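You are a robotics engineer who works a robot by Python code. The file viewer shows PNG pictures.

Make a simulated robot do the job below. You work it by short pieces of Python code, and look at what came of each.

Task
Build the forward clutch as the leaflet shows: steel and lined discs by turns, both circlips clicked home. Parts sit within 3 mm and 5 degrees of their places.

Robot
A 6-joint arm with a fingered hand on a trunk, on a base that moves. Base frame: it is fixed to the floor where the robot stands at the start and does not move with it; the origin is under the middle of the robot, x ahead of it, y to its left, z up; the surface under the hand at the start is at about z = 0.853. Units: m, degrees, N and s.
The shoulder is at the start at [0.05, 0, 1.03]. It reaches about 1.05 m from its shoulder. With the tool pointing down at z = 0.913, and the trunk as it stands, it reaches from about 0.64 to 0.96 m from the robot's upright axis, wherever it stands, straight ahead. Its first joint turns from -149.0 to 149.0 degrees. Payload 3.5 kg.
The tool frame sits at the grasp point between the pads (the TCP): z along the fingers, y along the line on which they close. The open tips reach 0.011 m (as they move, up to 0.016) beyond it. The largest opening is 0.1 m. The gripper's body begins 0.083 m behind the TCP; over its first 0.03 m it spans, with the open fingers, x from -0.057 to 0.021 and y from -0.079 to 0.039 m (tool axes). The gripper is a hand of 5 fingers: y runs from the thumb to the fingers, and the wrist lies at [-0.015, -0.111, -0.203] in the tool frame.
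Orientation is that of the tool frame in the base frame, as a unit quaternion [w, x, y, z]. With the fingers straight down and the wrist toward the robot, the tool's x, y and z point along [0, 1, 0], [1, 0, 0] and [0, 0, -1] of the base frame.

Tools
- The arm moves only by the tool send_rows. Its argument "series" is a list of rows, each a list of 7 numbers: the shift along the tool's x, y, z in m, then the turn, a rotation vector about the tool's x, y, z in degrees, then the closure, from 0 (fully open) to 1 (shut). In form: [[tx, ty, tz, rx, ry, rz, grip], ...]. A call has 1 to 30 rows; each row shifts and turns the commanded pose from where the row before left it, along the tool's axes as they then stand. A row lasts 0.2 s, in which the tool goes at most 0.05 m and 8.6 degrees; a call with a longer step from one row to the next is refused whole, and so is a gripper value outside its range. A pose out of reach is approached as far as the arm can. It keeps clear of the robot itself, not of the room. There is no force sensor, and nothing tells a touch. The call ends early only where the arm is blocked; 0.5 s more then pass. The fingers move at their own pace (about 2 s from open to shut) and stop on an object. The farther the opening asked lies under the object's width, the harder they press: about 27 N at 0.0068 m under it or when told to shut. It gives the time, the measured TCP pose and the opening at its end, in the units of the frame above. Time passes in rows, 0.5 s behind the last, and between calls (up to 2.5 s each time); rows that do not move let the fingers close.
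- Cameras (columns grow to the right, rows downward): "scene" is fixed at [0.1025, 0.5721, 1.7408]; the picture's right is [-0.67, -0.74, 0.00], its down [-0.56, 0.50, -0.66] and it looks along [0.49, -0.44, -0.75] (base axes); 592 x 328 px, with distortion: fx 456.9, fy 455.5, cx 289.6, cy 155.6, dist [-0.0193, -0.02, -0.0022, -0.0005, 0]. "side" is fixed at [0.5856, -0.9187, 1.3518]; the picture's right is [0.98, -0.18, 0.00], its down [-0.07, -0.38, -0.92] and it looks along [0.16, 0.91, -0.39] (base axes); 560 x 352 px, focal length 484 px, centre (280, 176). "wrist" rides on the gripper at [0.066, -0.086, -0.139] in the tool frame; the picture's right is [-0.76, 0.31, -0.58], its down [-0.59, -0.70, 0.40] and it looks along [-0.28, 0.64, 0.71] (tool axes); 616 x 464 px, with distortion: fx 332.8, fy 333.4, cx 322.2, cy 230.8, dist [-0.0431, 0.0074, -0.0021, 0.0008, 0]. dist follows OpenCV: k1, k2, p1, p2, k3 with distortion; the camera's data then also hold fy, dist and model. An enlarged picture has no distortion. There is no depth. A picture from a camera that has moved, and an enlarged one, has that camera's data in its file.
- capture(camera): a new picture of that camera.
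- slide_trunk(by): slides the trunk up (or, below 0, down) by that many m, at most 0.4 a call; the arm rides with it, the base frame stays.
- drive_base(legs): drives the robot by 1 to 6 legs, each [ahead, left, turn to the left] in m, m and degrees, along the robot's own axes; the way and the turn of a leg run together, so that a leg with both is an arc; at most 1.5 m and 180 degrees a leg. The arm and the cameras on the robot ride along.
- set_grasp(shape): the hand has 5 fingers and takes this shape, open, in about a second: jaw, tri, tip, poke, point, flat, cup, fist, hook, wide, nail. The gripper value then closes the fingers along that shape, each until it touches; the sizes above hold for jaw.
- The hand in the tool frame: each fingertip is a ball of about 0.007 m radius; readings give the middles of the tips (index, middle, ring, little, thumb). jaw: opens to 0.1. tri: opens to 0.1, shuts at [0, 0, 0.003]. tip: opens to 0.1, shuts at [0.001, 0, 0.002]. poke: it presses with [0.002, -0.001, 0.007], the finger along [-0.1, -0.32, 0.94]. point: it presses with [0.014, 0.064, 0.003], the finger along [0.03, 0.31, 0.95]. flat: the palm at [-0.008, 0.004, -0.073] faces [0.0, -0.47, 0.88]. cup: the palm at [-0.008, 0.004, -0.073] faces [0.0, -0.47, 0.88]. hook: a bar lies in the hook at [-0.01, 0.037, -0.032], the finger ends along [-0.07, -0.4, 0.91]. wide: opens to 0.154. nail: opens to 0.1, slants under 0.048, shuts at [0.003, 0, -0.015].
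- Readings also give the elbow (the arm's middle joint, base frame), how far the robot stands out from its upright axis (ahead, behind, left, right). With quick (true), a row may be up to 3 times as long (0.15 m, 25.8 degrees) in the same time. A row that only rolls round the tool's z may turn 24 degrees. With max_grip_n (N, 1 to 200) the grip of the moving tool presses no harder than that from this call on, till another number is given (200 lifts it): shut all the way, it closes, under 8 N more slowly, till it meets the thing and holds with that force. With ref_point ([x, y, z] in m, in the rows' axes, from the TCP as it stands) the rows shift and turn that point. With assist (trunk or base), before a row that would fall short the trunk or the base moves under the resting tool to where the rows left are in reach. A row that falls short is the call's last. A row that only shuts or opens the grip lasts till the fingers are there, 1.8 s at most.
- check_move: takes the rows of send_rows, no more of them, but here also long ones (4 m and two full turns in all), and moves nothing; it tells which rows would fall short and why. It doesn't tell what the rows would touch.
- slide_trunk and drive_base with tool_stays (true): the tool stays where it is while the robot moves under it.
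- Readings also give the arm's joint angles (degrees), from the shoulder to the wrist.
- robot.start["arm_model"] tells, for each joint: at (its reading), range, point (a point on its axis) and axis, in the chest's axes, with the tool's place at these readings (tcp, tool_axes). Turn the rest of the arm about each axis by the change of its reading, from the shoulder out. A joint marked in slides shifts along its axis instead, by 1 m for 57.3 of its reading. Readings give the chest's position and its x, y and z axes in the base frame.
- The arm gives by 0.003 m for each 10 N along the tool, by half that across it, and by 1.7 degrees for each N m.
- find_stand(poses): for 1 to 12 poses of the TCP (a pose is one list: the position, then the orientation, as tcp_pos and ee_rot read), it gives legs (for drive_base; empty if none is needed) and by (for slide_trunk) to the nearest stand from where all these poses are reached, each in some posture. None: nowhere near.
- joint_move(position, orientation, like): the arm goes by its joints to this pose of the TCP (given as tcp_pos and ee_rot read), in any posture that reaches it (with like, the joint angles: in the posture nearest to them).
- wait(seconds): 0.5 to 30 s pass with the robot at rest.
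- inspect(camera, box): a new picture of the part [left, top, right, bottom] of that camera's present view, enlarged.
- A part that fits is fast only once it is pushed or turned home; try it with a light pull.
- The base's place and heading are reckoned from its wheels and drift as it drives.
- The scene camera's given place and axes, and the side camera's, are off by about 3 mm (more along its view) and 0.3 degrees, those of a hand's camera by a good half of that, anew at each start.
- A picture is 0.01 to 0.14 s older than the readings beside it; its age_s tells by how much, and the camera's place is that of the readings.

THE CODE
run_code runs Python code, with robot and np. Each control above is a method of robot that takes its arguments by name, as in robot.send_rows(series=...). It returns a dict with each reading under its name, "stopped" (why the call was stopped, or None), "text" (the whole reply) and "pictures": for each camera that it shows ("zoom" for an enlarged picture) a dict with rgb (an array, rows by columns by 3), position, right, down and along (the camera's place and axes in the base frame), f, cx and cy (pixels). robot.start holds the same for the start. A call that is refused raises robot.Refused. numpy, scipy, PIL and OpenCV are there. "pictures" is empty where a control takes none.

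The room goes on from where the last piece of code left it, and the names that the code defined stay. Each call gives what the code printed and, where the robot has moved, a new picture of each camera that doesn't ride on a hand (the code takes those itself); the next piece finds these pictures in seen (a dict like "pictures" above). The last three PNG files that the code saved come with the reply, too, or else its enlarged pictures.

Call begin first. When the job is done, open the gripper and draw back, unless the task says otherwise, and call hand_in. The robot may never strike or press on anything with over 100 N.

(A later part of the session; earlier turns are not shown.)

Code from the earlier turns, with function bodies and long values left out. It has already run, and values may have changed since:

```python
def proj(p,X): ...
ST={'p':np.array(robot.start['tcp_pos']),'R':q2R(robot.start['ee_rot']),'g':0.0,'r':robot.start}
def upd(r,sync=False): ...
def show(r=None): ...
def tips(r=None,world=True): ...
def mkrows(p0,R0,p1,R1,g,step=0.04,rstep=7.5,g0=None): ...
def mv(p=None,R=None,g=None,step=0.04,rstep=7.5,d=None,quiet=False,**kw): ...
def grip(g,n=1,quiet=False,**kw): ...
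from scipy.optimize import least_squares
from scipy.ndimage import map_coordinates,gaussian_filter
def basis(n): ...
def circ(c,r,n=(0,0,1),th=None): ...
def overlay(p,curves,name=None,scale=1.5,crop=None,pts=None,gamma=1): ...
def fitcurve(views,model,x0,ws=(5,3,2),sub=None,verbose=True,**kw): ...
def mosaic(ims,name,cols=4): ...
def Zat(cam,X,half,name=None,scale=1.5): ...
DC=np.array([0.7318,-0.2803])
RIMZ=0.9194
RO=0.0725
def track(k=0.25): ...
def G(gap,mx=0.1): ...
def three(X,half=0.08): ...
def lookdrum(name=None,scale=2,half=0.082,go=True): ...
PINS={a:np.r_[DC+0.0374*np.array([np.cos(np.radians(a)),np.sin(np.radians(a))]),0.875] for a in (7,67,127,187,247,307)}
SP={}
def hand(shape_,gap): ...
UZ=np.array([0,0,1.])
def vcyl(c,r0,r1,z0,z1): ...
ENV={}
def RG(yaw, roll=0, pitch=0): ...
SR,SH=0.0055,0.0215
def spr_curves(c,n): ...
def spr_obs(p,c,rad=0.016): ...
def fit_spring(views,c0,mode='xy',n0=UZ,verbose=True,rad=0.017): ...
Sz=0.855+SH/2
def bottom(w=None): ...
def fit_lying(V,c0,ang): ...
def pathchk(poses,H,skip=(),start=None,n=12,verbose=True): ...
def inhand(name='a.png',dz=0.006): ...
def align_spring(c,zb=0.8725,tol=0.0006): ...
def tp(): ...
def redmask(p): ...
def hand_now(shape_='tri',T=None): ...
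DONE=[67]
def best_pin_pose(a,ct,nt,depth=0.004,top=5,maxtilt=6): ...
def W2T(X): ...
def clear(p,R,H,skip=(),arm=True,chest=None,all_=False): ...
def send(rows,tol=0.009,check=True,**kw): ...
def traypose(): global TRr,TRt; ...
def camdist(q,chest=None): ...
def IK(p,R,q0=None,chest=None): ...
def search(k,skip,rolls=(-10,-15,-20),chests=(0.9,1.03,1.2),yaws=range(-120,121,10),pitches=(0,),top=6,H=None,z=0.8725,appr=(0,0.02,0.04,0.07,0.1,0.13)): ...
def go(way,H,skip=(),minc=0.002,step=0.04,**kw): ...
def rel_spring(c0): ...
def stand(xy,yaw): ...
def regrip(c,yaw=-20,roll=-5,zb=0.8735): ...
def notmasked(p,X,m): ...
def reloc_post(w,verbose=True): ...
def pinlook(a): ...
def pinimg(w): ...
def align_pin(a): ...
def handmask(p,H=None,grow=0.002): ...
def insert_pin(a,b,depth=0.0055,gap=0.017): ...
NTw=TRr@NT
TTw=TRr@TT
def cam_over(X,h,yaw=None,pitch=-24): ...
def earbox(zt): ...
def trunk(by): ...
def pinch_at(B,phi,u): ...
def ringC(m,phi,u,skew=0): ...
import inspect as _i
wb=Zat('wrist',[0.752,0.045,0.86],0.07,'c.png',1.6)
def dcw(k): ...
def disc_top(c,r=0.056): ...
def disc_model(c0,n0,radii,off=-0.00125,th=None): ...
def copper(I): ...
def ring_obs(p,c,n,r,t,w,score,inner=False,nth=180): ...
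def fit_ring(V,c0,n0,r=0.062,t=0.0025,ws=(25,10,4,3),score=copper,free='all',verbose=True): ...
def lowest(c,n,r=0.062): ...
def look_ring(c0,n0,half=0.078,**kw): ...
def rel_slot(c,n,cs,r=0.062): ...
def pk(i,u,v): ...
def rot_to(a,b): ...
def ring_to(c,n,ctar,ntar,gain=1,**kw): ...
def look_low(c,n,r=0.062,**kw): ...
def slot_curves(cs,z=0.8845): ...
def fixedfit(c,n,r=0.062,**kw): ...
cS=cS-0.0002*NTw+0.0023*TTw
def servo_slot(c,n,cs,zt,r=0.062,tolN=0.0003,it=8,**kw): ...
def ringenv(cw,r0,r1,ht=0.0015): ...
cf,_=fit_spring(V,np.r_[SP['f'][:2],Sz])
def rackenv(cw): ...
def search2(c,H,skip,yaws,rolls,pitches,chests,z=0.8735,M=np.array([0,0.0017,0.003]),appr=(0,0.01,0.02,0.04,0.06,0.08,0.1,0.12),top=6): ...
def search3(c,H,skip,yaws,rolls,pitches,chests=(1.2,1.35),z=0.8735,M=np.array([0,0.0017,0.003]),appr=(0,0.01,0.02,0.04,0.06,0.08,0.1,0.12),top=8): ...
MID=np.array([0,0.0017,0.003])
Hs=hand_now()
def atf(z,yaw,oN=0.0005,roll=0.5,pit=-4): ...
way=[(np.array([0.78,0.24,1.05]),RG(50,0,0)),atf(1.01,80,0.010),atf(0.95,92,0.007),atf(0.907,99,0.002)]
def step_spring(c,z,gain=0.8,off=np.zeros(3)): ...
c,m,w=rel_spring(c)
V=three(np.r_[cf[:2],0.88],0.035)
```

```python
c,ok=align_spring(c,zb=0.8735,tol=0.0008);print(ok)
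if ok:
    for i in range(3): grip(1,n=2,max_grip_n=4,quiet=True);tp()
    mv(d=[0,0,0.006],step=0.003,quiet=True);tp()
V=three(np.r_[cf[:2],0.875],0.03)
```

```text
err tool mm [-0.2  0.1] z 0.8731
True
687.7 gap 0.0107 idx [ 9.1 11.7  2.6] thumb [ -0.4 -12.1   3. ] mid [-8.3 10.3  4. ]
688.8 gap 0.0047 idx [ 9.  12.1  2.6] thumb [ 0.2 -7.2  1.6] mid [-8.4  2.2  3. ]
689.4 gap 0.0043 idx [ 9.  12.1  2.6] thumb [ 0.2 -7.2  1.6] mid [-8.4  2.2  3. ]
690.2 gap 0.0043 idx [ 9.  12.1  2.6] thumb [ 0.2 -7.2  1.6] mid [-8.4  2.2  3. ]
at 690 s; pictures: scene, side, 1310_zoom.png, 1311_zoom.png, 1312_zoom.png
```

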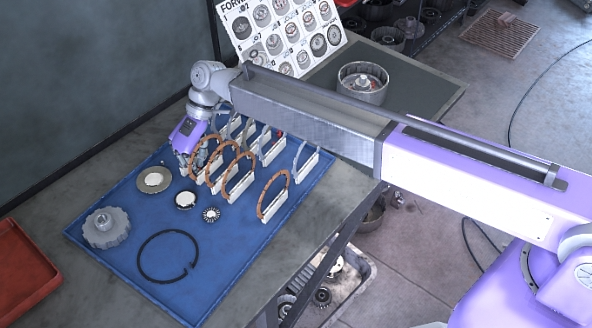

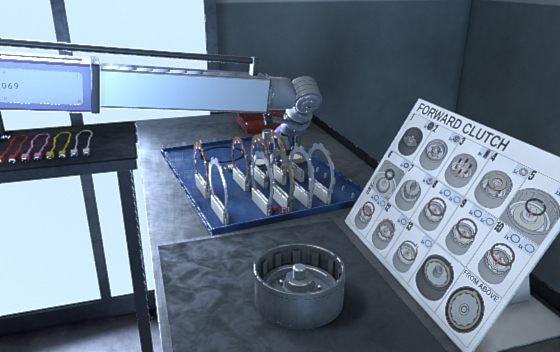

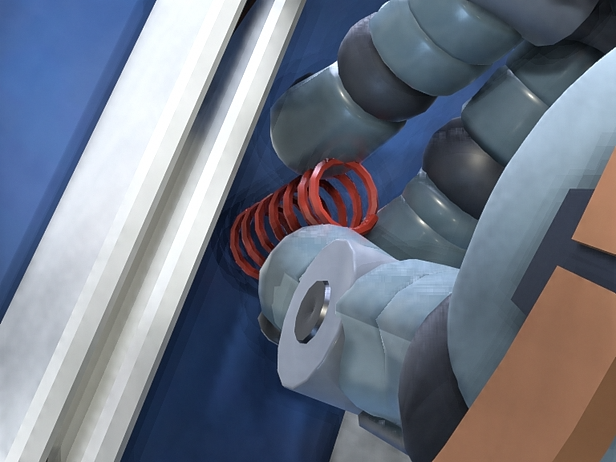

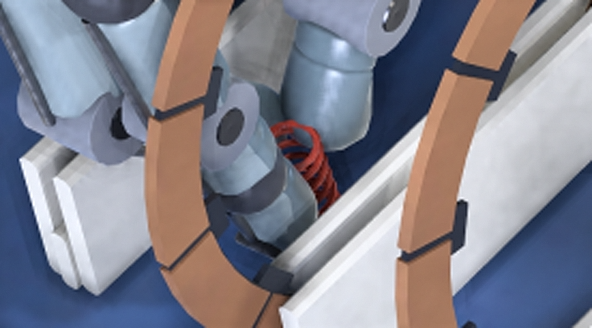

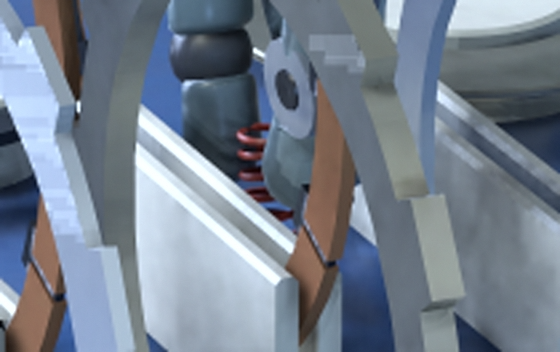

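```python
ct,nt=inhand(None);upd(robot.wait(seconds=3));tp();ct,nt=inhand()
```

```text
spring [0.8003 0.2499 0.8722] axis [-0.0818  0.072   0.994 ] views 3 mad mm 0.73
in tool [0.0016 0.0038 0.01  ] [ 0.0792  0.0135 -0.9968] gap 0.0043
693.2 gap 0.0049 idx [ 9.2 14.7  2.2] thumb [ 0.2 -7.2  1.6] mid [-8.9  3.5  2.8]
spring [0.8003 0.2501 0.8721] axis [-0.078   0.0792  0.9938] views 3 mad mm 0.71
in tool [0.0016 0.004  0.0099] [ 0.0744  0.02   -0.997 ] gap 0.0049
at 693 s; pictures: scene, side, a.png
```

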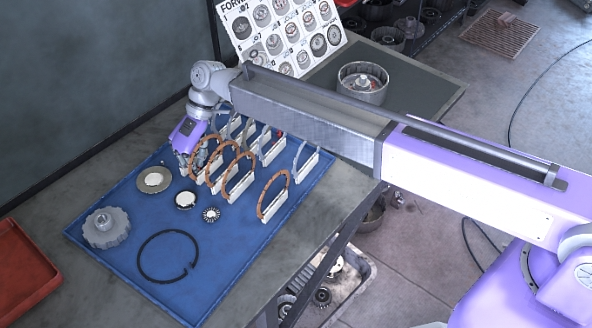

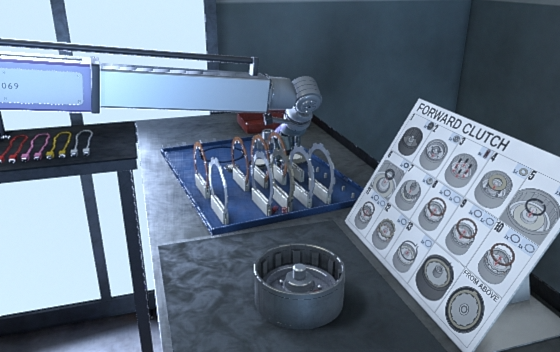

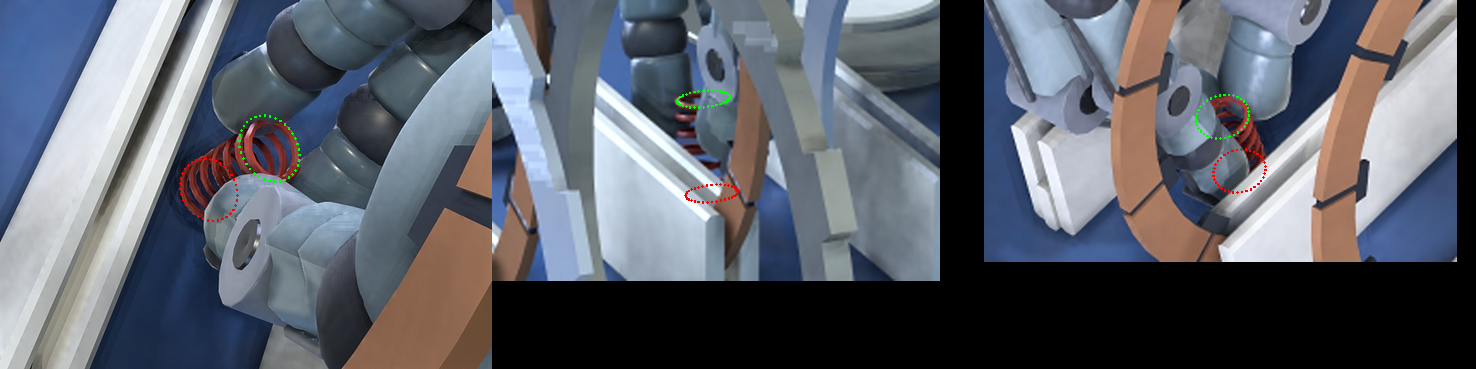

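```python
ENV.pop('spf');Hn=hand_now()
mv(d=0.001*NTw+[0,0,0.027],step=0.008,quiet=True)
go([atf(0.95,92,0.007),atf(1.01,80,0.010),(np.array([0.79,0.2,1.045]),RG(60,0,0))],Hn,step=0.025);track();tp()
go([(np.array([0.72,-0.02,1.045]),RG(35,0,0)),(np.array([0.69,-0.14,0.96]),RG(20,0,0))],Hn,step=0.04);track();tp()
ct,nt=inhand()
for a in (7,127,187):
    print(a);best_pin_pose(a,ct,nt,top=4)
```

```text
path clearance (0.0082, 'L3', (2, -32, -67), array([0.804, 0.248, 0.912])) IK bad [] 0 end q [ -7.8  94.4   0.   13.   30.  -72.2 -55.9]
697.2 gap 0.003 idx [ 9.4 13.4  3.7] thumb [ 0.8 -7.5  1.9] mid [-8.9  3.5  2.8]
path clearance (0.0437, 'E', (-9, 4, 3), array([0.755, 0.09 , 1.045])) IK bad [] 0 end q [ 19.6  86.9   0.    5.5  26.5 -59.6 -47.6]
700.9 gap 0.0015 idx [ 9.2 12.5  3.2] thumb [ 1.1 -7.1  3.4] mid [-8.9  3.5  2.8]
spring [ 0.6941 -0.1365  0.9517] axis [-0.0306  0.0223  0.9993] views 3 mad mm 0.23
in tool [0.0018 0.0037 0.0102] [ 0.0364 -0.0173 -0.9992] gap 0.0015
7
(-50, np.float64(-0.9), np.float64(3.0), (-0.0004, 'post', (-9, 3, 3)))
(-50, np.float64(2.1), np.float64(0.5), (-0.0011, 'post', (-9, 4, 3)))
(-45, np.float64(-0.9), np.float64(3.0), (-0.0006, 'post', (0, -15, -10)))
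(70, np.float64(-3.9), np.float64(6.0), (-0.0003, 'wall', (-10, 31, -33)))
127
(70, np.float64(2.1), np.float64(0.5), (-0.0004, 'post', (-9, 4, 3)))
(65, np.float64(-0.9), np.float64(3.0), (-0.0002, 'post', (-9, 3, 3)))
(70, np.float64(-0.9), np.float64(3.0), (-0.0002, 'pisring', (9, 12, 3)))
(65, np.float64(2.1), np.float64(0.5), (-0.001, 'post', (-9, 3, 3)))
187
(-100, np.float64(-3.9), np.float64(6.0), (0.0014, 'collar', (9, 12, 3)))
(-95, np.float64(-0.9), np.float64(3.0), (0.0007, 'wall', (-10, 31, -33)))
(-90, np.float64(-0.9), np.float64(3.0), (0.0006, 'wall', (-31, 24, -37)))
(-85, np.float64(-0.9), np.float64(3.0), (0.0003, 'collar', (9, 12, 3)))
at 701 s; pictures: scene, side, a.png
```

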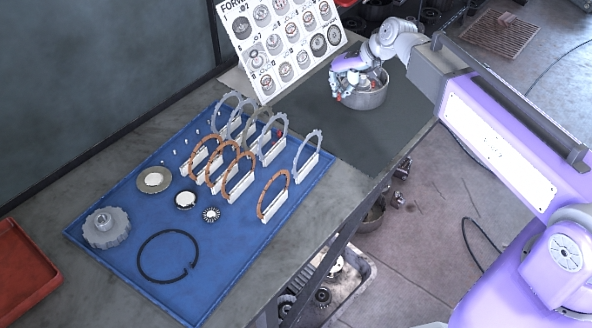

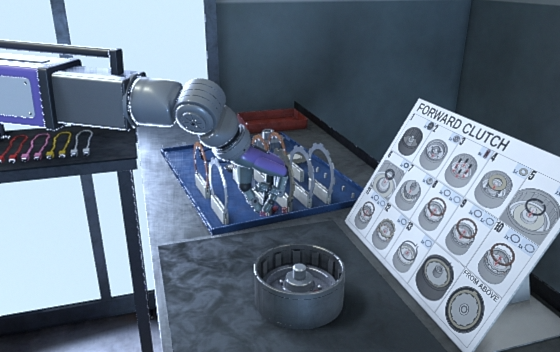

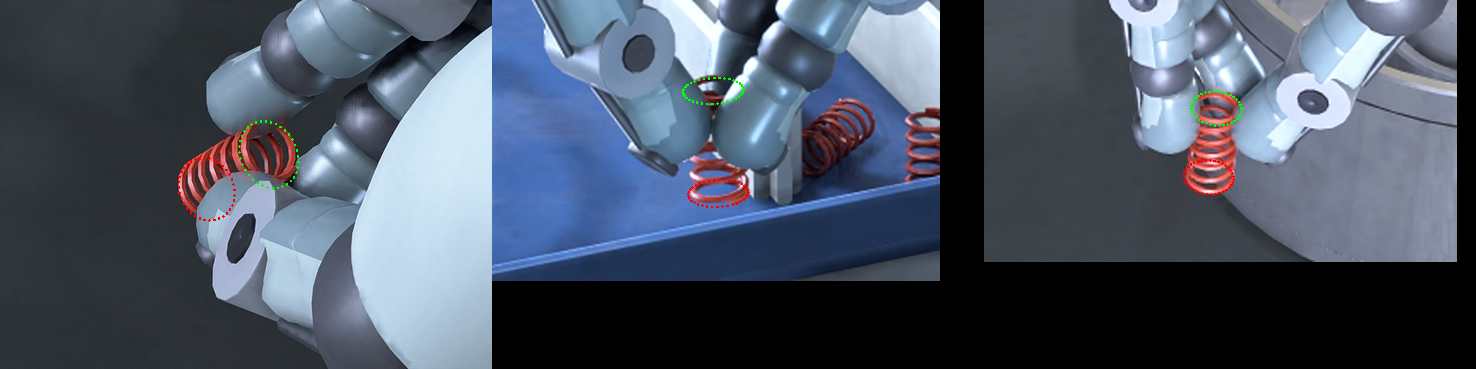

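```python
for b_ in DONE: ENV[f'p{b_}']=vcyl(PINS[b_],0,0.0056,0.86,0.8885)
Hn=hand_now();a=127;ua=np.array([np.cos(np.radians(a)),np.sin(np.radians(a)),0])
for yaw in (55,60,65,70):
  for roll in (-2,1):
    R=RG(yaw,roll,0);p=PINS[a]+0.001*ua-[0,0,0.0035]-R@(ct-nt*SH/2)
    q,ok=IK(p,R);q2,ok2=IK(p+[0,0,0.05],R,q)
    print(yaw,roll,clear(p,R,Hn,all_=True)[:3],clear(p,R,hand('tri',0.018),all_=True)[:2],ok,ok2,camdist(q)[1],camdist(q2)[1])
```

```text
55 -2 [(0.0001, 'pisring', (9, 13, 3)), (0.0002, 'post', (-9, 3, 3)), (0.001, 'collar', (-9, 3, 3))] [(0.0001, 'pisring', (9, 16, 3)), (0.0034, 'ribs', (9, 19, -17))] True True 0.0759 0.0714
55 1 [(-0.0007, 'post', (-9, 4, 3)), (0.0003, 'collar', (-9, 4, 3)), (0.0008, 'pisring', (9, 13, 3))] [(0.0006, 'pisring', (8, 16, 3)), (0.003, 'collar', (-9, 16, 4))] True True 0.0725 0.0678
60 -2 [(0.0, 'pisring', (9, 12, 3)), (0.0005, 'post', (-9, 4, 3)), (0.0011, 'collar', (-9, 4, 3))] [(-0.0, 'pisring', (9, 16, 3)), (0.0027, 'ribs', (9, 19, -17))] True True 0.0737 0.0689
60 1 [(-0.0003, 'post', (-9, 4, 3)), (0.0004, 'collar', (-9, 4, 3)), (0.0007, 'pisring', (9, 13, 3))] [(0.0005, 'pisring', (8, 16, 3)), (0.003, 'collar', (0, -16, 3))] True False 0.0701 0.0651
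65 -2 [(-0.0001, 'pisring', (9, 13, 3)), (0.0009, 'post', (-9, 4, 3)), (0.0013, 'collar', (-9, 4, 3))] [(-0.0001, 'pisring', (8, 16, 3)), (0.0009, 'wall', (-10, 40, -33))] True True 0.072 0.067
65 1 [(0.0002, 'post', (-9, 3, 3)), (0.0005, 'collar', (-9, 3, 3)), (0.0005, 'pisring', (9, 13, 3))] [(0.0004, 'pisring', (9, 16, 3)), (0.0015, 'wall', (-10, 40, -33))] True False 0.0682 0.0631
70 -2 [(-0.0001, 'pisring', (9, 12, 3)), (0.0014, 'post', (-9, 3, 3)), (0.0015, 'collar', (-9, 3, 3))] [(-0.0006, 'wall', (-10, 40, -33)), (-0.0001, 'pisring', (9, 16, 3))] True False 0.0708 0.0657
70 1 [(0.0005, 'pisring', (9, 12, 3)), (0.0007, 'collar', (-9, 3, 3)), (0.0007, 'post', (-9, 3, 3))] [(-0.0002, 'wall', (-10, 40, -33)), (0.0003, 'pisring', (9, 16, 3))] True False 0.0669 0.0617
at 701 s; pictures: none, as the robot has not moved
```

```python
R=RG(65,-1.5,0)
def pinpose(a,R,off,h):
    ua=np.array([np.cos(np.radians(a)),np.sin(np.radians(a)),0]);return PINS[a]+off*ua+[0,0,h]-R@(ct-nt*SH/2)
go([(pinpose(a,RG(55,-1.5,0),0.003,0.065),RG(55,-1.5,0)),(pinpose(a,R,0.003,0.03),R)],Hn,step=0.025);track()
w,b=pinlook(a)
mv(d=PINS[a]+0.003*ua+[0,0,0.016]-b,step=0.006,quiet=True);w,b=pinlook(a);i0=pinimg(w)
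mv(d=(PINS[a]+0.003*ua+[0,0,0.004]-b)*[0.7,0.7,1],step=0.004,quiet=True);w,b=pinlook(a);show();tp()
mosaic([i0,pinimg(w),Zat('side',PINS[a]+[0,0,0.03],0.04)['rgb'],Zat('scene',PINS[a]+[0,0,0.02],0.05)['rgb']],'a.png',2)
```

```text
path clearance (0.0083, 'wall', (9, 13, 3), array([ 0.706, -0.252,  0.926])) IK bad [] 0 end q [ 30.   84.8   0.   13.5  37.  -87.7 -98. ]
post fix mm [-1.5 -0.5] bottom-pin mm [-2.1  5.3 30.5]
Traceback (most recent call last):
  File "code101", line 21, in pinlook
    w=Zat('wrist',PINS[a]+[0,0,0.012],0.045);reloc_post(w);b=bottom(w);print('bottom-pin mm',np.round((b-PINS[a])*1000,1));return w,b
                                             ~~~~~~~~~~^^^
  File "code101", line 16, in reloc_post
    x=fitcurve([w],model,DC,ws=(10,6,3),sub=sub,verbose=False);d=np.r_[DC-x,0]
  File "code18", line 29, in fitcurve
    s=least_squares(f,x,loss='cauchy',f_scale=0.6,x_scale=1e-3,diff_step=None);x=s.x
  File "code18", line 28, in f
    M=model(x);return np.concatenate([((proj(p,M[ci][ok])-e)*n).sum(1) for p,ci,e,n,ok in E])
                      ~~~~~~~~~~~~~~^^^^^^^^^^^^^^^^^^^^^^^^^^^^^^^^^^^^^^^^^^^^^^^^^^^^^^^^^
ValueError: need at least one array to concatenate
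at 704 s; pictures: scene, side, 1342_zoom.png, 1345_zoom.png
```

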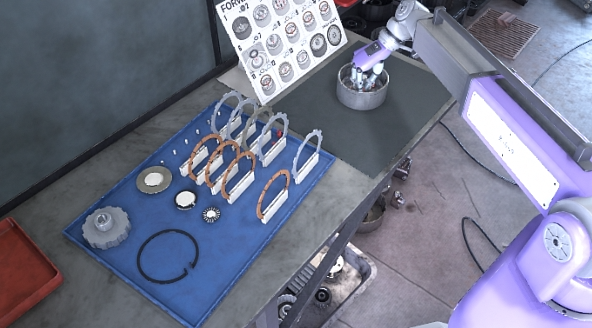

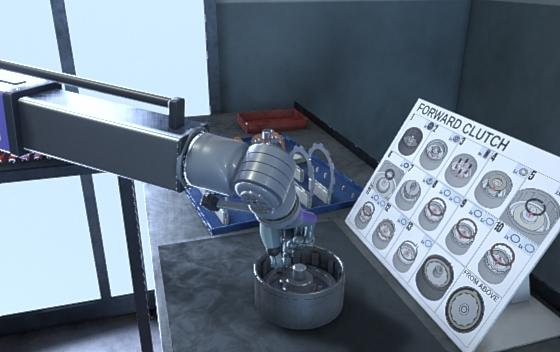

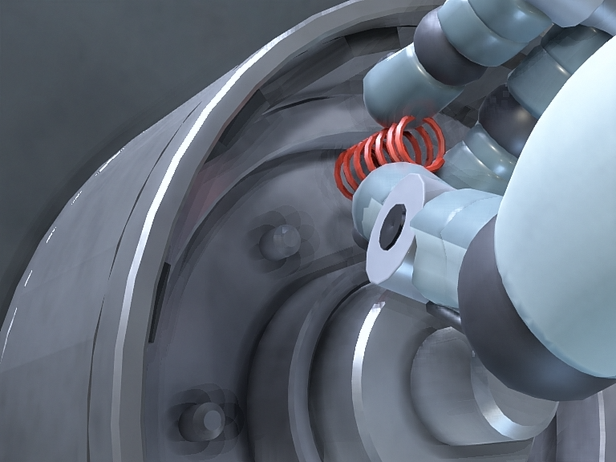

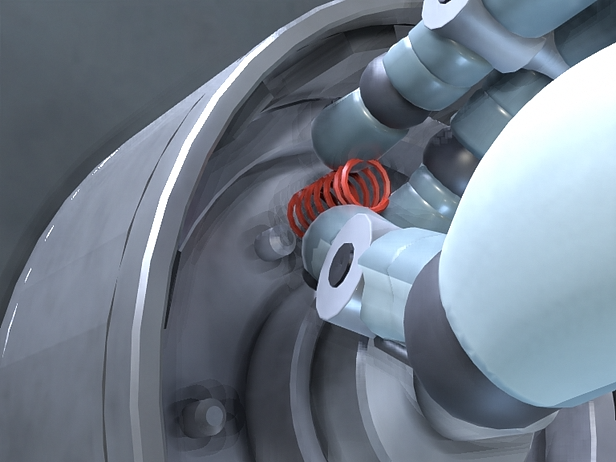

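```python
def reloc_rim(w,verbose=True):
    m=handmask(w)
    def model(x): return [circ([*x,RIMZ],RO,th=np.linspace(0,2*np.pi,240,endpoint=False))]
    def sub(p,X,ci): return notmasked(p,X,m)
    x=fitcurve([w],model,DC,ws=(10,6,3),sub=sub,verbose=False);d=np.r_[DC-x,0]
    if np.linalg.norm(d)>0.004: print('reloc rejected',d);return
    w['position']=w['position']+d;w['tcp']=w['tcp']+d
    if verbose: print('rim fix mm',np.round(d[:2]*1000,1),end=' ')
w=Zat('wrist',PINS[a]+[0,0,0.012],0.055);w_=dict(w)
cs=[np.vstack([circ(P_,0.0017,th=np.linspace(0,6.28,8)) for P_ in PINS.values()]),circ([*DC,RIMZ],RO),circ([*DC,RIMZ],0.0675),circ([*DC,0.8978],0.022)]
i0=overlay(w,cs,None,1.3,gamma=0.75);print(bottom(w)-PINS[a]);reloc_rim(w);print(bottom(w)-PINS[a])
mosaic([i0,overlay(w,cs,None,1.3,gamma=0.75)],'a.png',2)
```

```text
[-0.0028  0.0008  0.0142]
rim fix mm [ 0.1 -0.4] [-0.0027  0.0005  0.0142]
at 704 s; pictures: a.png
```

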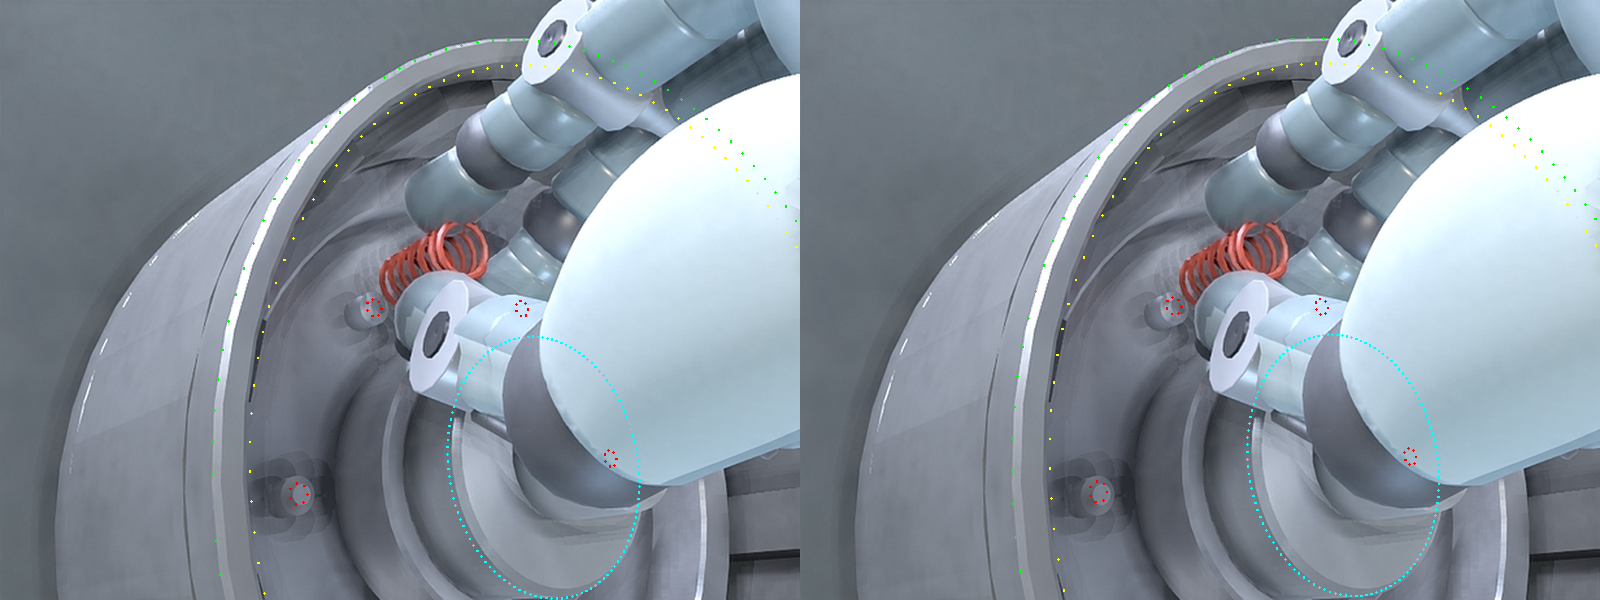

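```python
def pinlook(a):
    w=Zat('wrist',PINS[a]+[0,0,0.012],0.055);reloc_rim(w);b=bottom(w);print('bottom-pin mm',np.round((b-PINS[a])*1000,1));return w,b
w,b=pinlook(a)
mv(d=(PINS[a]+0.0025*ua+[0,0,0.003]-b)*[0.7,0.7,1],step=0.004,quiet=True)
for i in range(5):
    w,b=pinlook(a);e=PINS[a]+0.0007*ua+[0,0,0.002]-b
    if np.linalg.norm(e[:2])<0.0007: break
    mv(d=e*0.6,quiet=True)
show();tp()
z=Zat('wrist',PINS[a]+[0,0,0.008],0.025)
mosaic([pinimg(w),overlay(z,[spr_curves(z['tcp']+z['Rt']@ct,z['Rt']@nt)[0]],None,1.2,gamma=0.75)],'a.png',2)
```

```text
rim fix mm [ 0.1 -0.4] bottom-pin mm [-2.7  0.5 14.2]
rim fix mm [-0.3  0.2] bottom-pin mm [-1.3  0.9  3.2]
rim fix mm [-1.5 -0.1] bottom-pin mm [-2.6  0.7  3.3]
rim fix mm [-1.7 -1.7] bottom-pin mm [-1.4 -0.3  2. ]
rim fix mm [-0.6  0. ] bottom-pin mm [0.7 0.5 2.1]
rim fix mm [-0.4 -0.6] bottom-pin mm [-0.5  1.2  2. ]
t 707.3 tcp [ 0.7081 -0.2535  0.8978] err mm [-1.4 -0.9 -0.6] rot err [-0.  -0.2 -0.2] gap 0.0047 J [30.0, 82.6, 0.0, 13.7, 37.2, -85.6, -99.5] stopped None
707.3 gap 0.0047 idx [ 8.4 12.6  3.1] thumb [ 0.  -7.4  1.7] mid [-8.2  3.5  2.6]
at 707 s; pictures: scene, side, a.png
```

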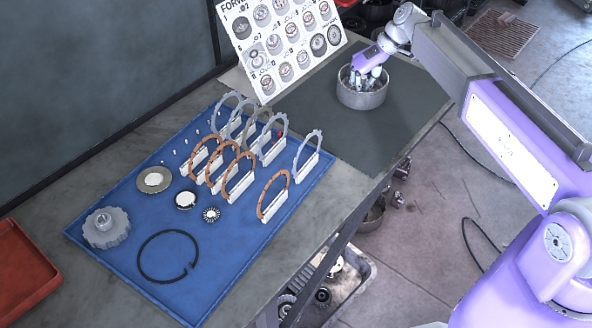

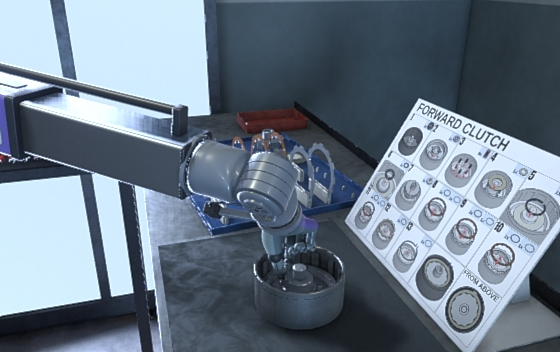

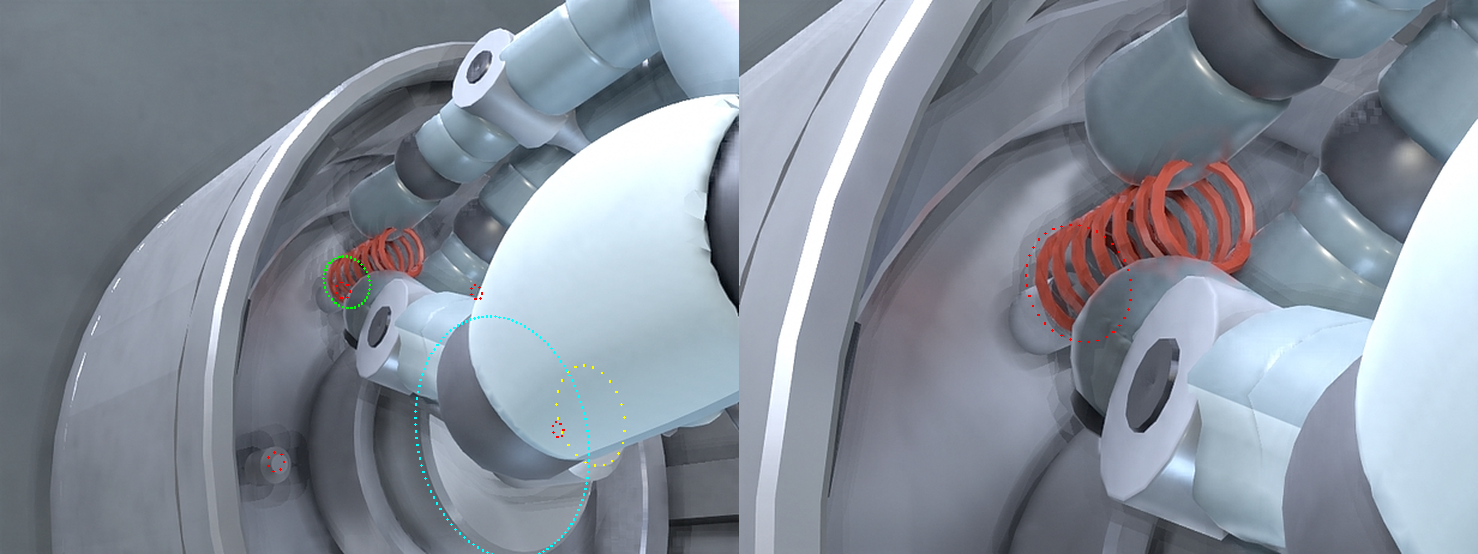

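```python
c0_,_=fit_spring([z],z['tcp']+z['Rt']@ct,'xyz',z['Rt']@nt,verbose=False);print('before',np.round((z['Rt'].T@(c0_-z['tcp'])-ct)*1000,1))
i0=insert_pin(a,b,depth=0.0045);show();tp()
z=Zat('wrist',PINS[a]+[0,0,0.008],0.025)
mosaic([i0,overlay(z,[spr_curves(z['tcp']+z['Rt']@ct,z['Rt']@nt)[0]],None,1.2,gamma=0.75)],'a.png',2)
```

```text
before [-1.5  2.   2.1]
t 708.3 tcp [ 0.7075 -0.2531  0.8929] err mm [-2.  -0.5  1. ] rot err [ 0.1 -0.2 -0.2] gap 0.0045 J [30.1, 82.3, 0.0, 13.7, 37.3, -85.4, -99.7] stopped None
rim fix mm [-0.   0.1] bottom-pin mm [-0.7  1.4 -2.5]
slip in hand mm [-2.6  3.   3.8]
t 708.3 tcp [ 0.7075 -0.2531  0.8929] err mm [-2.  -0.5  1. ] rot err [ 0.1 -0.2 -0.2] gap 0.0045 J [30.1, 82.3, 0.0, 13.7, 37.3, -85.4, -99.7] stopped None
708.3 gap 0.0045 idx [ 8.4 12.6  3.1] thumb [ 0.  -7.4  1.7] mid [-8.6  3.2  2.2]
at 708 s; pictures: scene, side, a.png
```

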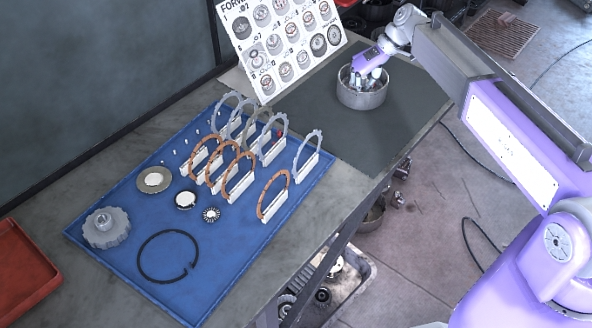

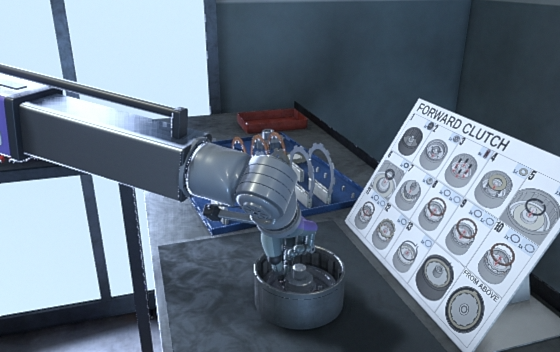

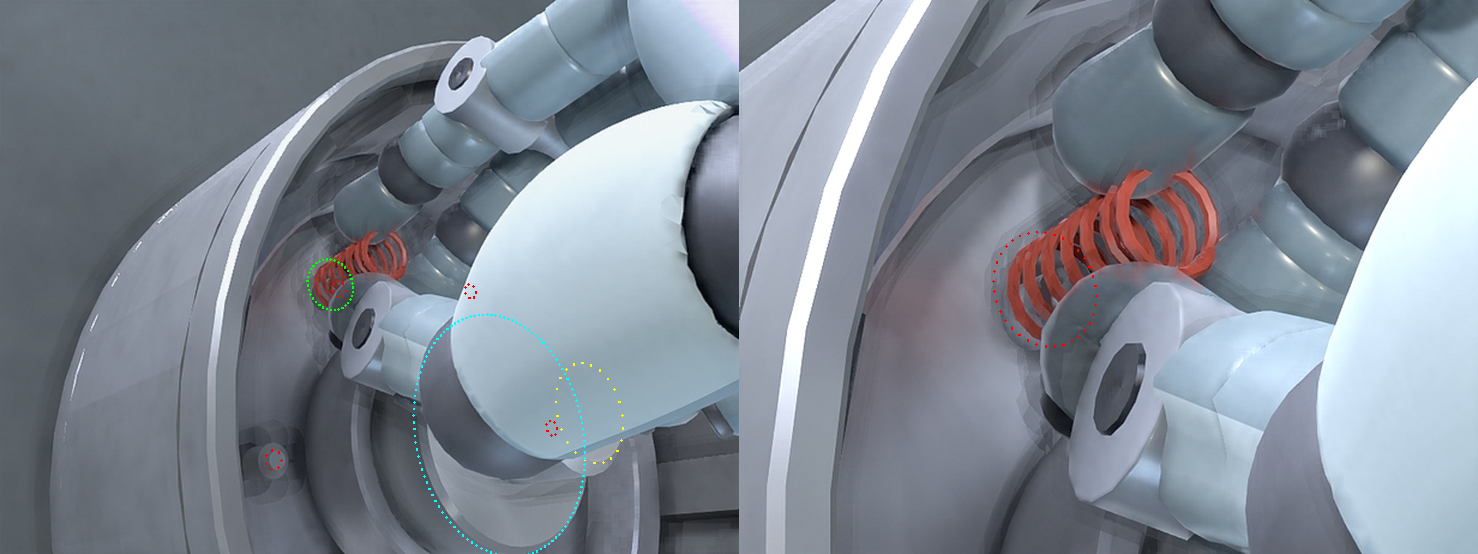

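```python
mv(d=[0.0004,-0.0004,-0.0015],quiet=True)
grip(G(0.018),n=3,max_grip_n=200,quiet=True);tp()
z=Zat('wrist',PINS[a]+[0,0,0.008],0.025)
mv(d=[0,0,0.012],step=0.003,quiet=True);mv(d=[0,0,0.03],step=0.012,quiet=True)
mv(ST['p']+[0,0,0.03],RG(45,0,0),quiet=True)
def springs_now(w):
    out={}
    for b_ in PINS:
        c_,_=fit_spring([w],np.r_[PINS[b_][:2],0.8772],'xy',verbose=False) if b_ in DONE else (None,None)
        if c_ is not None: out[b_]=np.round((c_-PINS[b_])[:2]*1000,1)
    print(out)
DONE.append(127) if isinstance(DONE,list) else DONE.add(127)
w=lookdrum();springs_now(w)
mosaic([z['rgb'],overlay(w,[np.vstack([circ(P_,0.0017,th=np.linspace(0,6.28,8)) for P_ in PINS.values()])],None,1.5,gamma=0.8)],'a.png',2)
```

```text
710.6 gap 0.0195 idx [ 8.1 16.5  3. ] thumb [ 1.  -3.7 -1.8] mid [-8.6  8.4  1.7]
reloc shift mm [1.0304 0.7155 0.8266]
{67: array([ 0.3, -0.2]), 127: array([ 0.5, -0.9]), 247: array([ 0.8, -1. ]), 307: array([ 0.1, -1.5])}
at 716 s; pictures: scene, side, a.png
```

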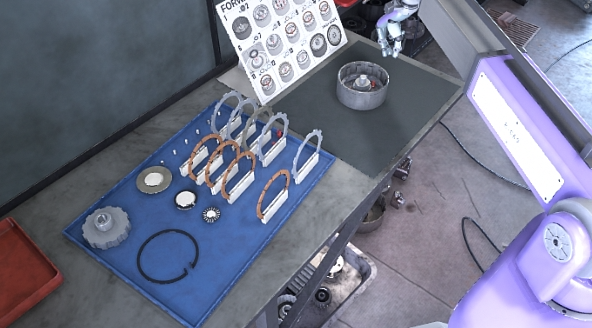

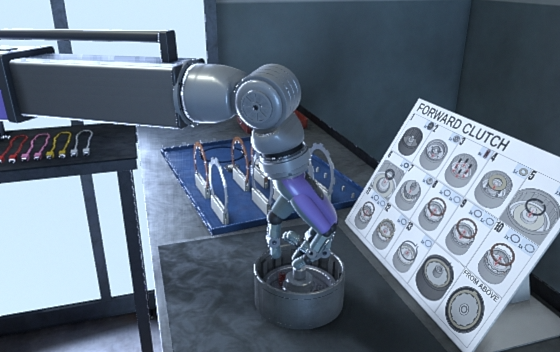

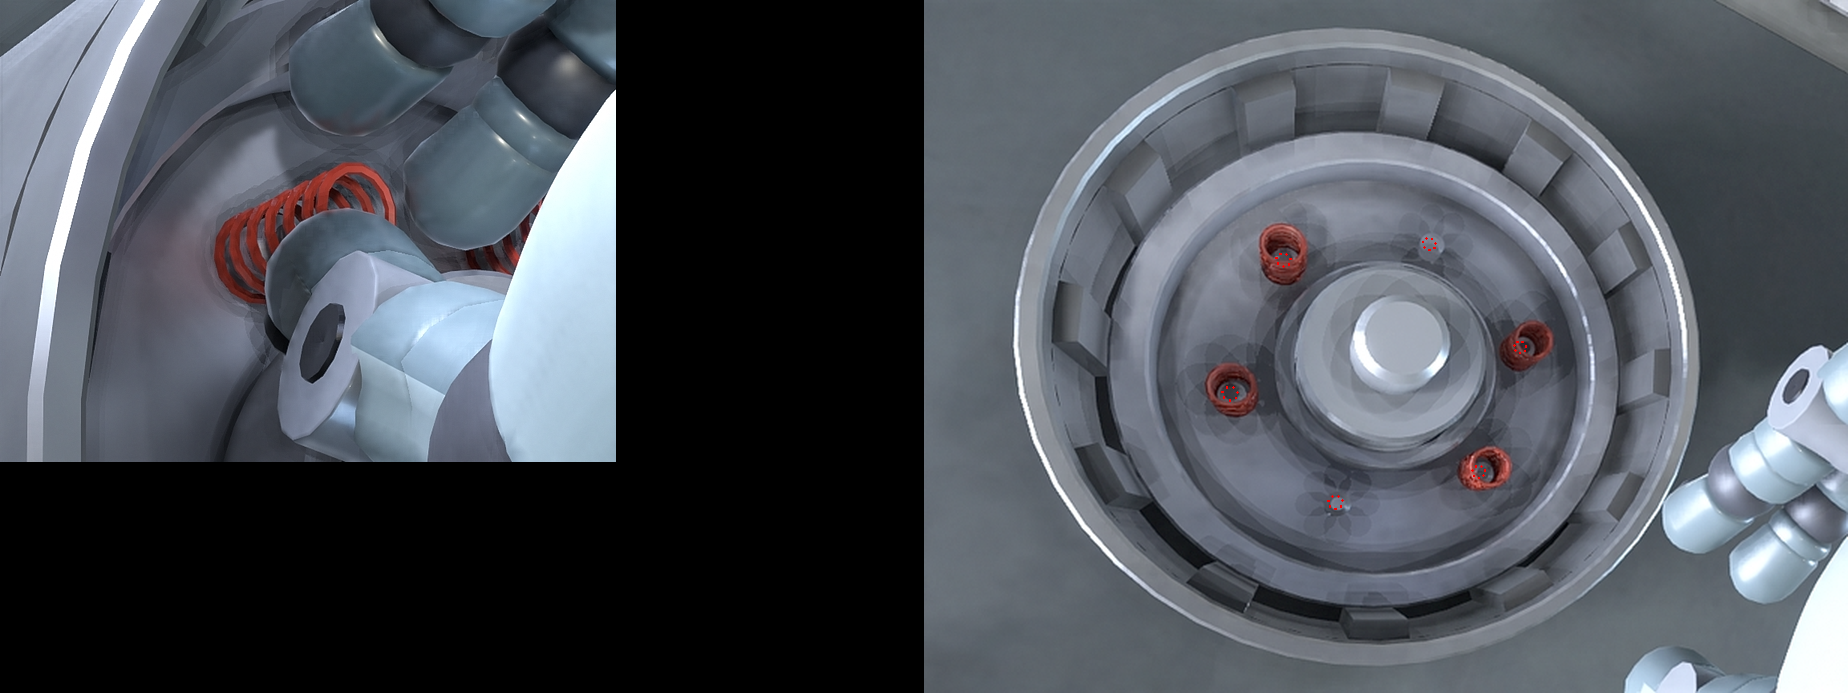

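```python
ENV['p127']=vcyl(PINS[127],0,0.0056,0.86,0.8885)
ce0=np.r_[SP['e'][:2],Sz];cb0=np.array([0.752,0.045,0.8605])
V=[Zat('scene',ce0+[-0.005,0.014,0],0.035),Zat('side',ce0+[-0.005,0.014,0],0.03)]
ce,_=fit_spring(V,ce0,rad=0.013)
cb_,nb_=fit_lying([wb,V[1]],cb0,(40,60))
cE=dcw('E')
for nm,X in (('e',ce),('b',cb_)): print(nm,X,np.round([(X-cE)@NTw*1000,(X-cE)@TTw*1000],1))
mosaic([overlay(v,spr_curves(ce,UZ)+spr_curves(cb_,nb_),scale=1.3) for v in V+[wb]],'a.png',2)
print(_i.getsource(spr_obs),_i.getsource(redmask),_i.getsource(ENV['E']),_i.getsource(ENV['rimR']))
```

```text
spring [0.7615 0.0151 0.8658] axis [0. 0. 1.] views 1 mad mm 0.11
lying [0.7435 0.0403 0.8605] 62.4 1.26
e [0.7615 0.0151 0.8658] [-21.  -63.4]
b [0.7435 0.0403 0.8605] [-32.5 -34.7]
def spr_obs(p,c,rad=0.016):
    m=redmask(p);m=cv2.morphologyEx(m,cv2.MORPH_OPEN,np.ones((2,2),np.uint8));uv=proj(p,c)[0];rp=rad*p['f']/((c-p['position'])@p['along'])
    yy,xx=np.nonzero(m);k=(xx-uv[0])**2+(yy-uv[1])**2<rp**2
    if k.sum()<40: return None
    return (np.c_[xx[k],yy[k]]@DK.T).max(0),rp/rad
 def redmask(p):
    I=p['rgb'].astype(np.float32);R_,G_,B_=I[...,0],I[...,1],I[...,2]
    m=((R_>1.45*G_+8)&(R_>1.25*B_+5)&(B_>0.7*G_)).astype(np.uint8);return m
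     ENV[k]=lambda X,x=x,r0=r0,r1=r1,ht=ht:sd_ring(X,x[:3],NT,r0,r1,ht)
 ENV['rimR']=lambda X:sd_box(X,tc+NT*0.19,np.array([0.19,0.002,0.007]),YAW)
at 716 s; pictures: a.png
```

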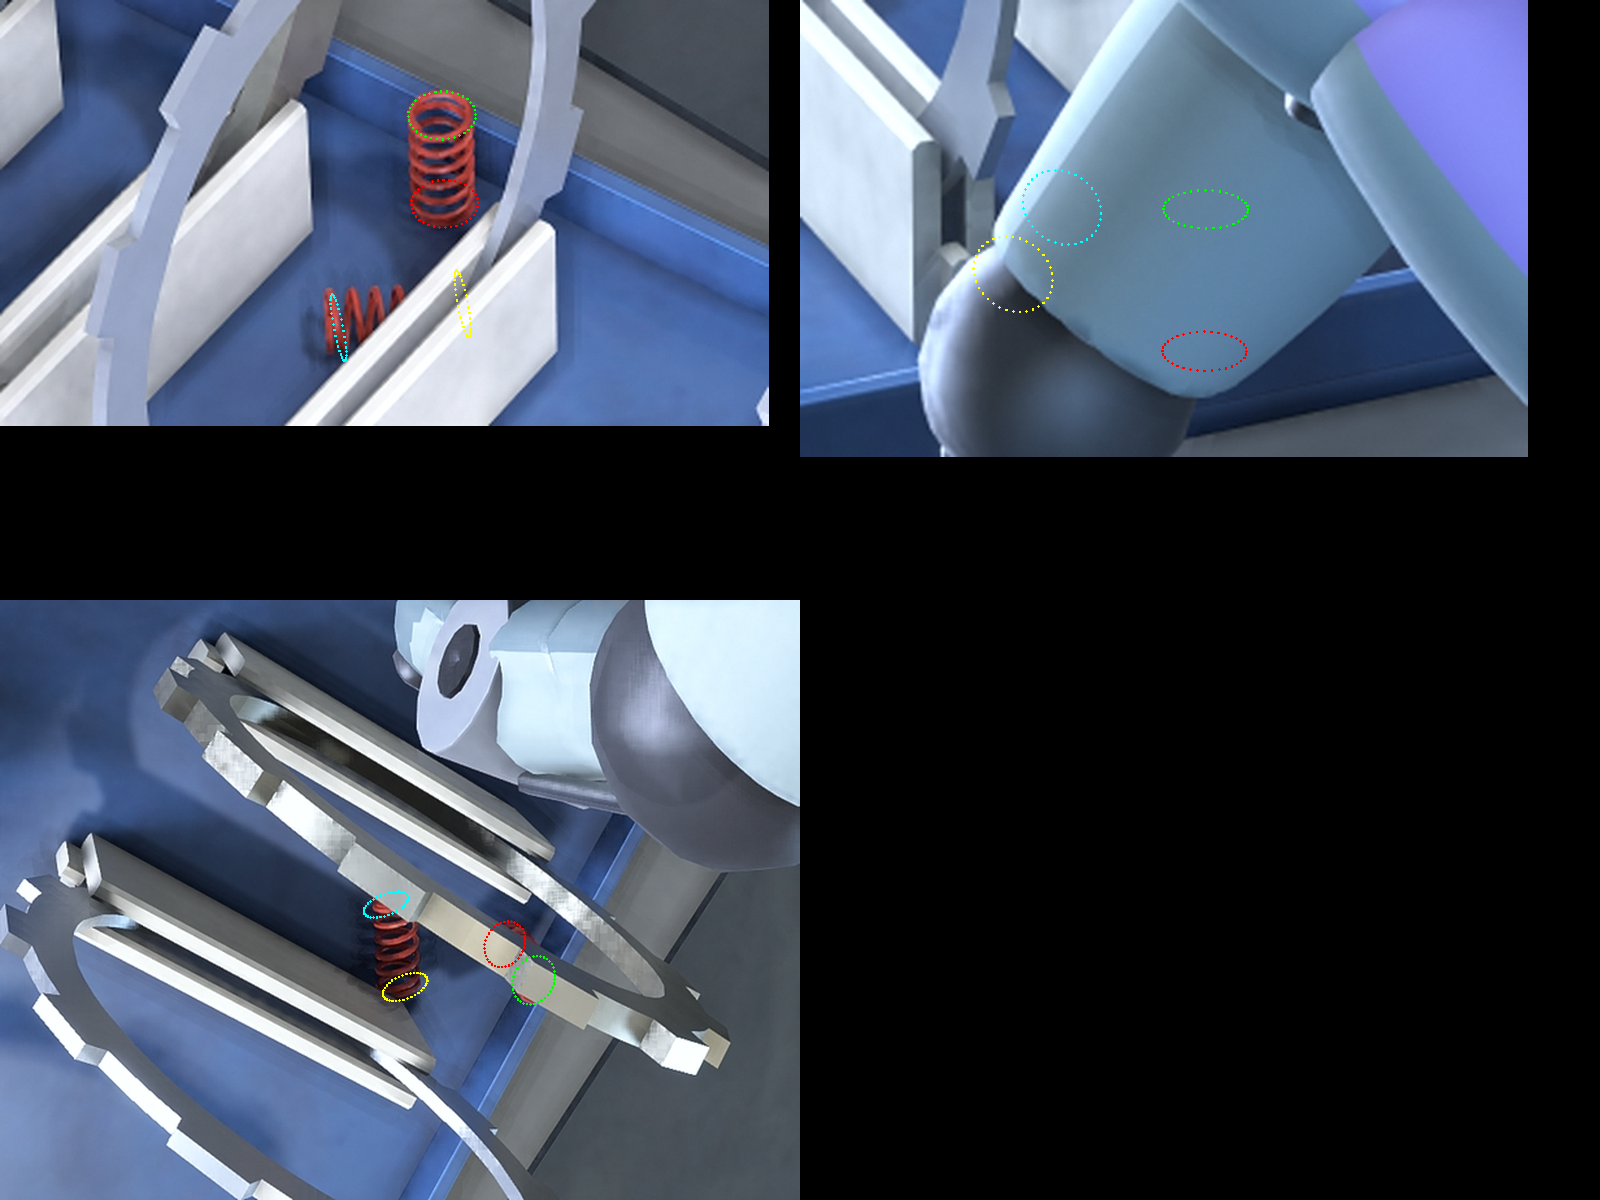

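```python
mv([0.66,-0.12,1.10],RG(0,0,0),quiet=True);track()
def bore_obs(p,c,n,r,t,w,nth=180,minG=5):
    th=np.linspace(0,2*np.pi,nth,endpoint=False)
    A=circ(c+n*t/2,r,n,th);B_=circ(c-n*t/2,r,n,th);ua,ub=proj(p,A),proj(p,B_);um=(ua+ub)/2
    tg=np.roll(um,-1,0)-np.roll(um,1,0);tg/=np.linalg.norm(tg,axis=1,keepdims=True);nn=np.c_[tg[:,1],-tg[:,0]]
    nn*=-np.sign(((um-um.mean(0))*nn).sum(1))[:,None]
    side=np.where(((ua-ub)*nn).sum(1)>0,1,-1);uv=np.where(side[:,None]>0,ua,ub)
    if 'sm' not in p: p['sm']=gaussian_filter(p['rgb'].astype(np.float32),(0.7,0.7,0))
    s=np.arange(-w-1,w+1.01,0.25);Q=uv[:,None]+s[None,:,None]*nn[:,None];H,W=p['rgb'].shape[:2]
    ok=(Q[...,0].min(1)>1)&(Q[...,0].max(1)<W-2)&(Q[...,1].min(1)>1)&(Q[...,1].max(1)<H-2)
    I=np.stack([map_coordinates(p['sm'][...,k],[Q[...,1],Q[...,0]],order=1,mode='nearest') for k in range(3)],-1)
    D=np.linalg.norm(I[:,8:]-I[:,:-8],axis=2);k=D.argmax(1);ok&=(D.max(1)>minG*3)&(k>0)&(k<D.shape[1]-1)
    return th[ok],side[ok],(uv+s[k+4][:,None]*nn)[ok],nn[ok]
def fit_bore(V,c0,n0,r=0.051,t=0.0025,ws=(7,4,2.5,2),verbose=False,free='all'):
    c0=np.array(c0,float);n0=np.array(n0,float);a,b=basis(n0);x=np.zeros(5)
    def un(x):
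        if free=='pos': return c0+x[:3]*1e-3,n0
        n=n0+(a*x[3]+b*x[4])*0.016;return c0+x[:3]*1e-3,n/np.linalg.norm(n)
    for w in ws:
        c,n=un(x);a0,b0=basis(n);O=[(p,bore_obs(p,c,n,r,t,w)) for p in V]
        def f(x):
            c,n=un(x);a1=a0-n*(a0@n);a1/=np.linalg.norm(a1);b1=np.cross(n,a1);out=[x*0.01]
            for p,(th,sd_,e,nn) in O:
                if len(th): X=c+r*(np.outer(np.cos(th),a1)+np.outer(np.sin(th),b1))+np.outer(sd_,n)*t/2;out.append(((proj(p,X)-e)*nn).sum(1))
            return np.concatenate(out)
        x=least_squares(f,x,loss='cauchy',f_scale=max(0.5,w/7)).x
    c,n=un(x)
    if verbose: print('bore',c.round(4),'pts',[len(o[0]) for p,o in O],'mad px',np.median(np.abs(f(x))).round(2),end=' ')
    return c,n
SN={};ims=[]
for k in ('S1','S2','E','S3','S4'):
    c0=np.r_[dcw(k)[:2],0.9225];V=[Zat('scene',c0,0.072),Zat('side',c0,0.07)];t=0.005 if k=='E' else 0.0025
    c,n=fit_bore(V,c0,NTw,t=t,verbose=True);SN[k]=(c,n);print(k,end=' ');rel_slot(c,n,cS,0.0665)
    if k in('S2','E'): ims+=[overlay(v,[circ(c-n*t/2,0.051,n),circ(c+n*t/2,0.051,n),circ(c-n*t/2,0.0665,n)],scale=1.25) for v in V]
mosaic(ims,'a.png',2)
```

```text
bore [0.6209 0.0486 0.9246] pts [121, 120] mad px 0.35 S1 yaw 0.9 tilt 1.2 low N,T mm [-148.  -138.7] z 0.8581 hand z 1.1037
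bore [0.7192 0.0706 0.9219] pts [101, 84] mad px 0.48 S2 yaw -1.0 tilt -1.0 low N,T mm [ -49.8 -140.6] z 0.8555 hand z 1.1037
bore [0.7672 0.082  0.9225] pts [98, 140] mad px 0.29 E yaw 0.8 tilt 0.0 low N,T mm [   0.8 -140.9] z 0.856 hand z 1.1037
bore [0.8148 0.0914 0.9243] pts [119, 86] mad px 0.39 S3 yaw -0.5 tilt -0.4 low N,T mm [  48.7 -143.1] z 0.8578 hand z 1.1037
bore [0.8648 0.1048 0.9244] pts [114, 105] mad px 0.36 S4 yaw 1.5 tilt 1.6 low N,T mm [ 102.8 -141.9] z 0.8579 hand z 1.1037
at 718 s; pictures: scene, side, a.png
```

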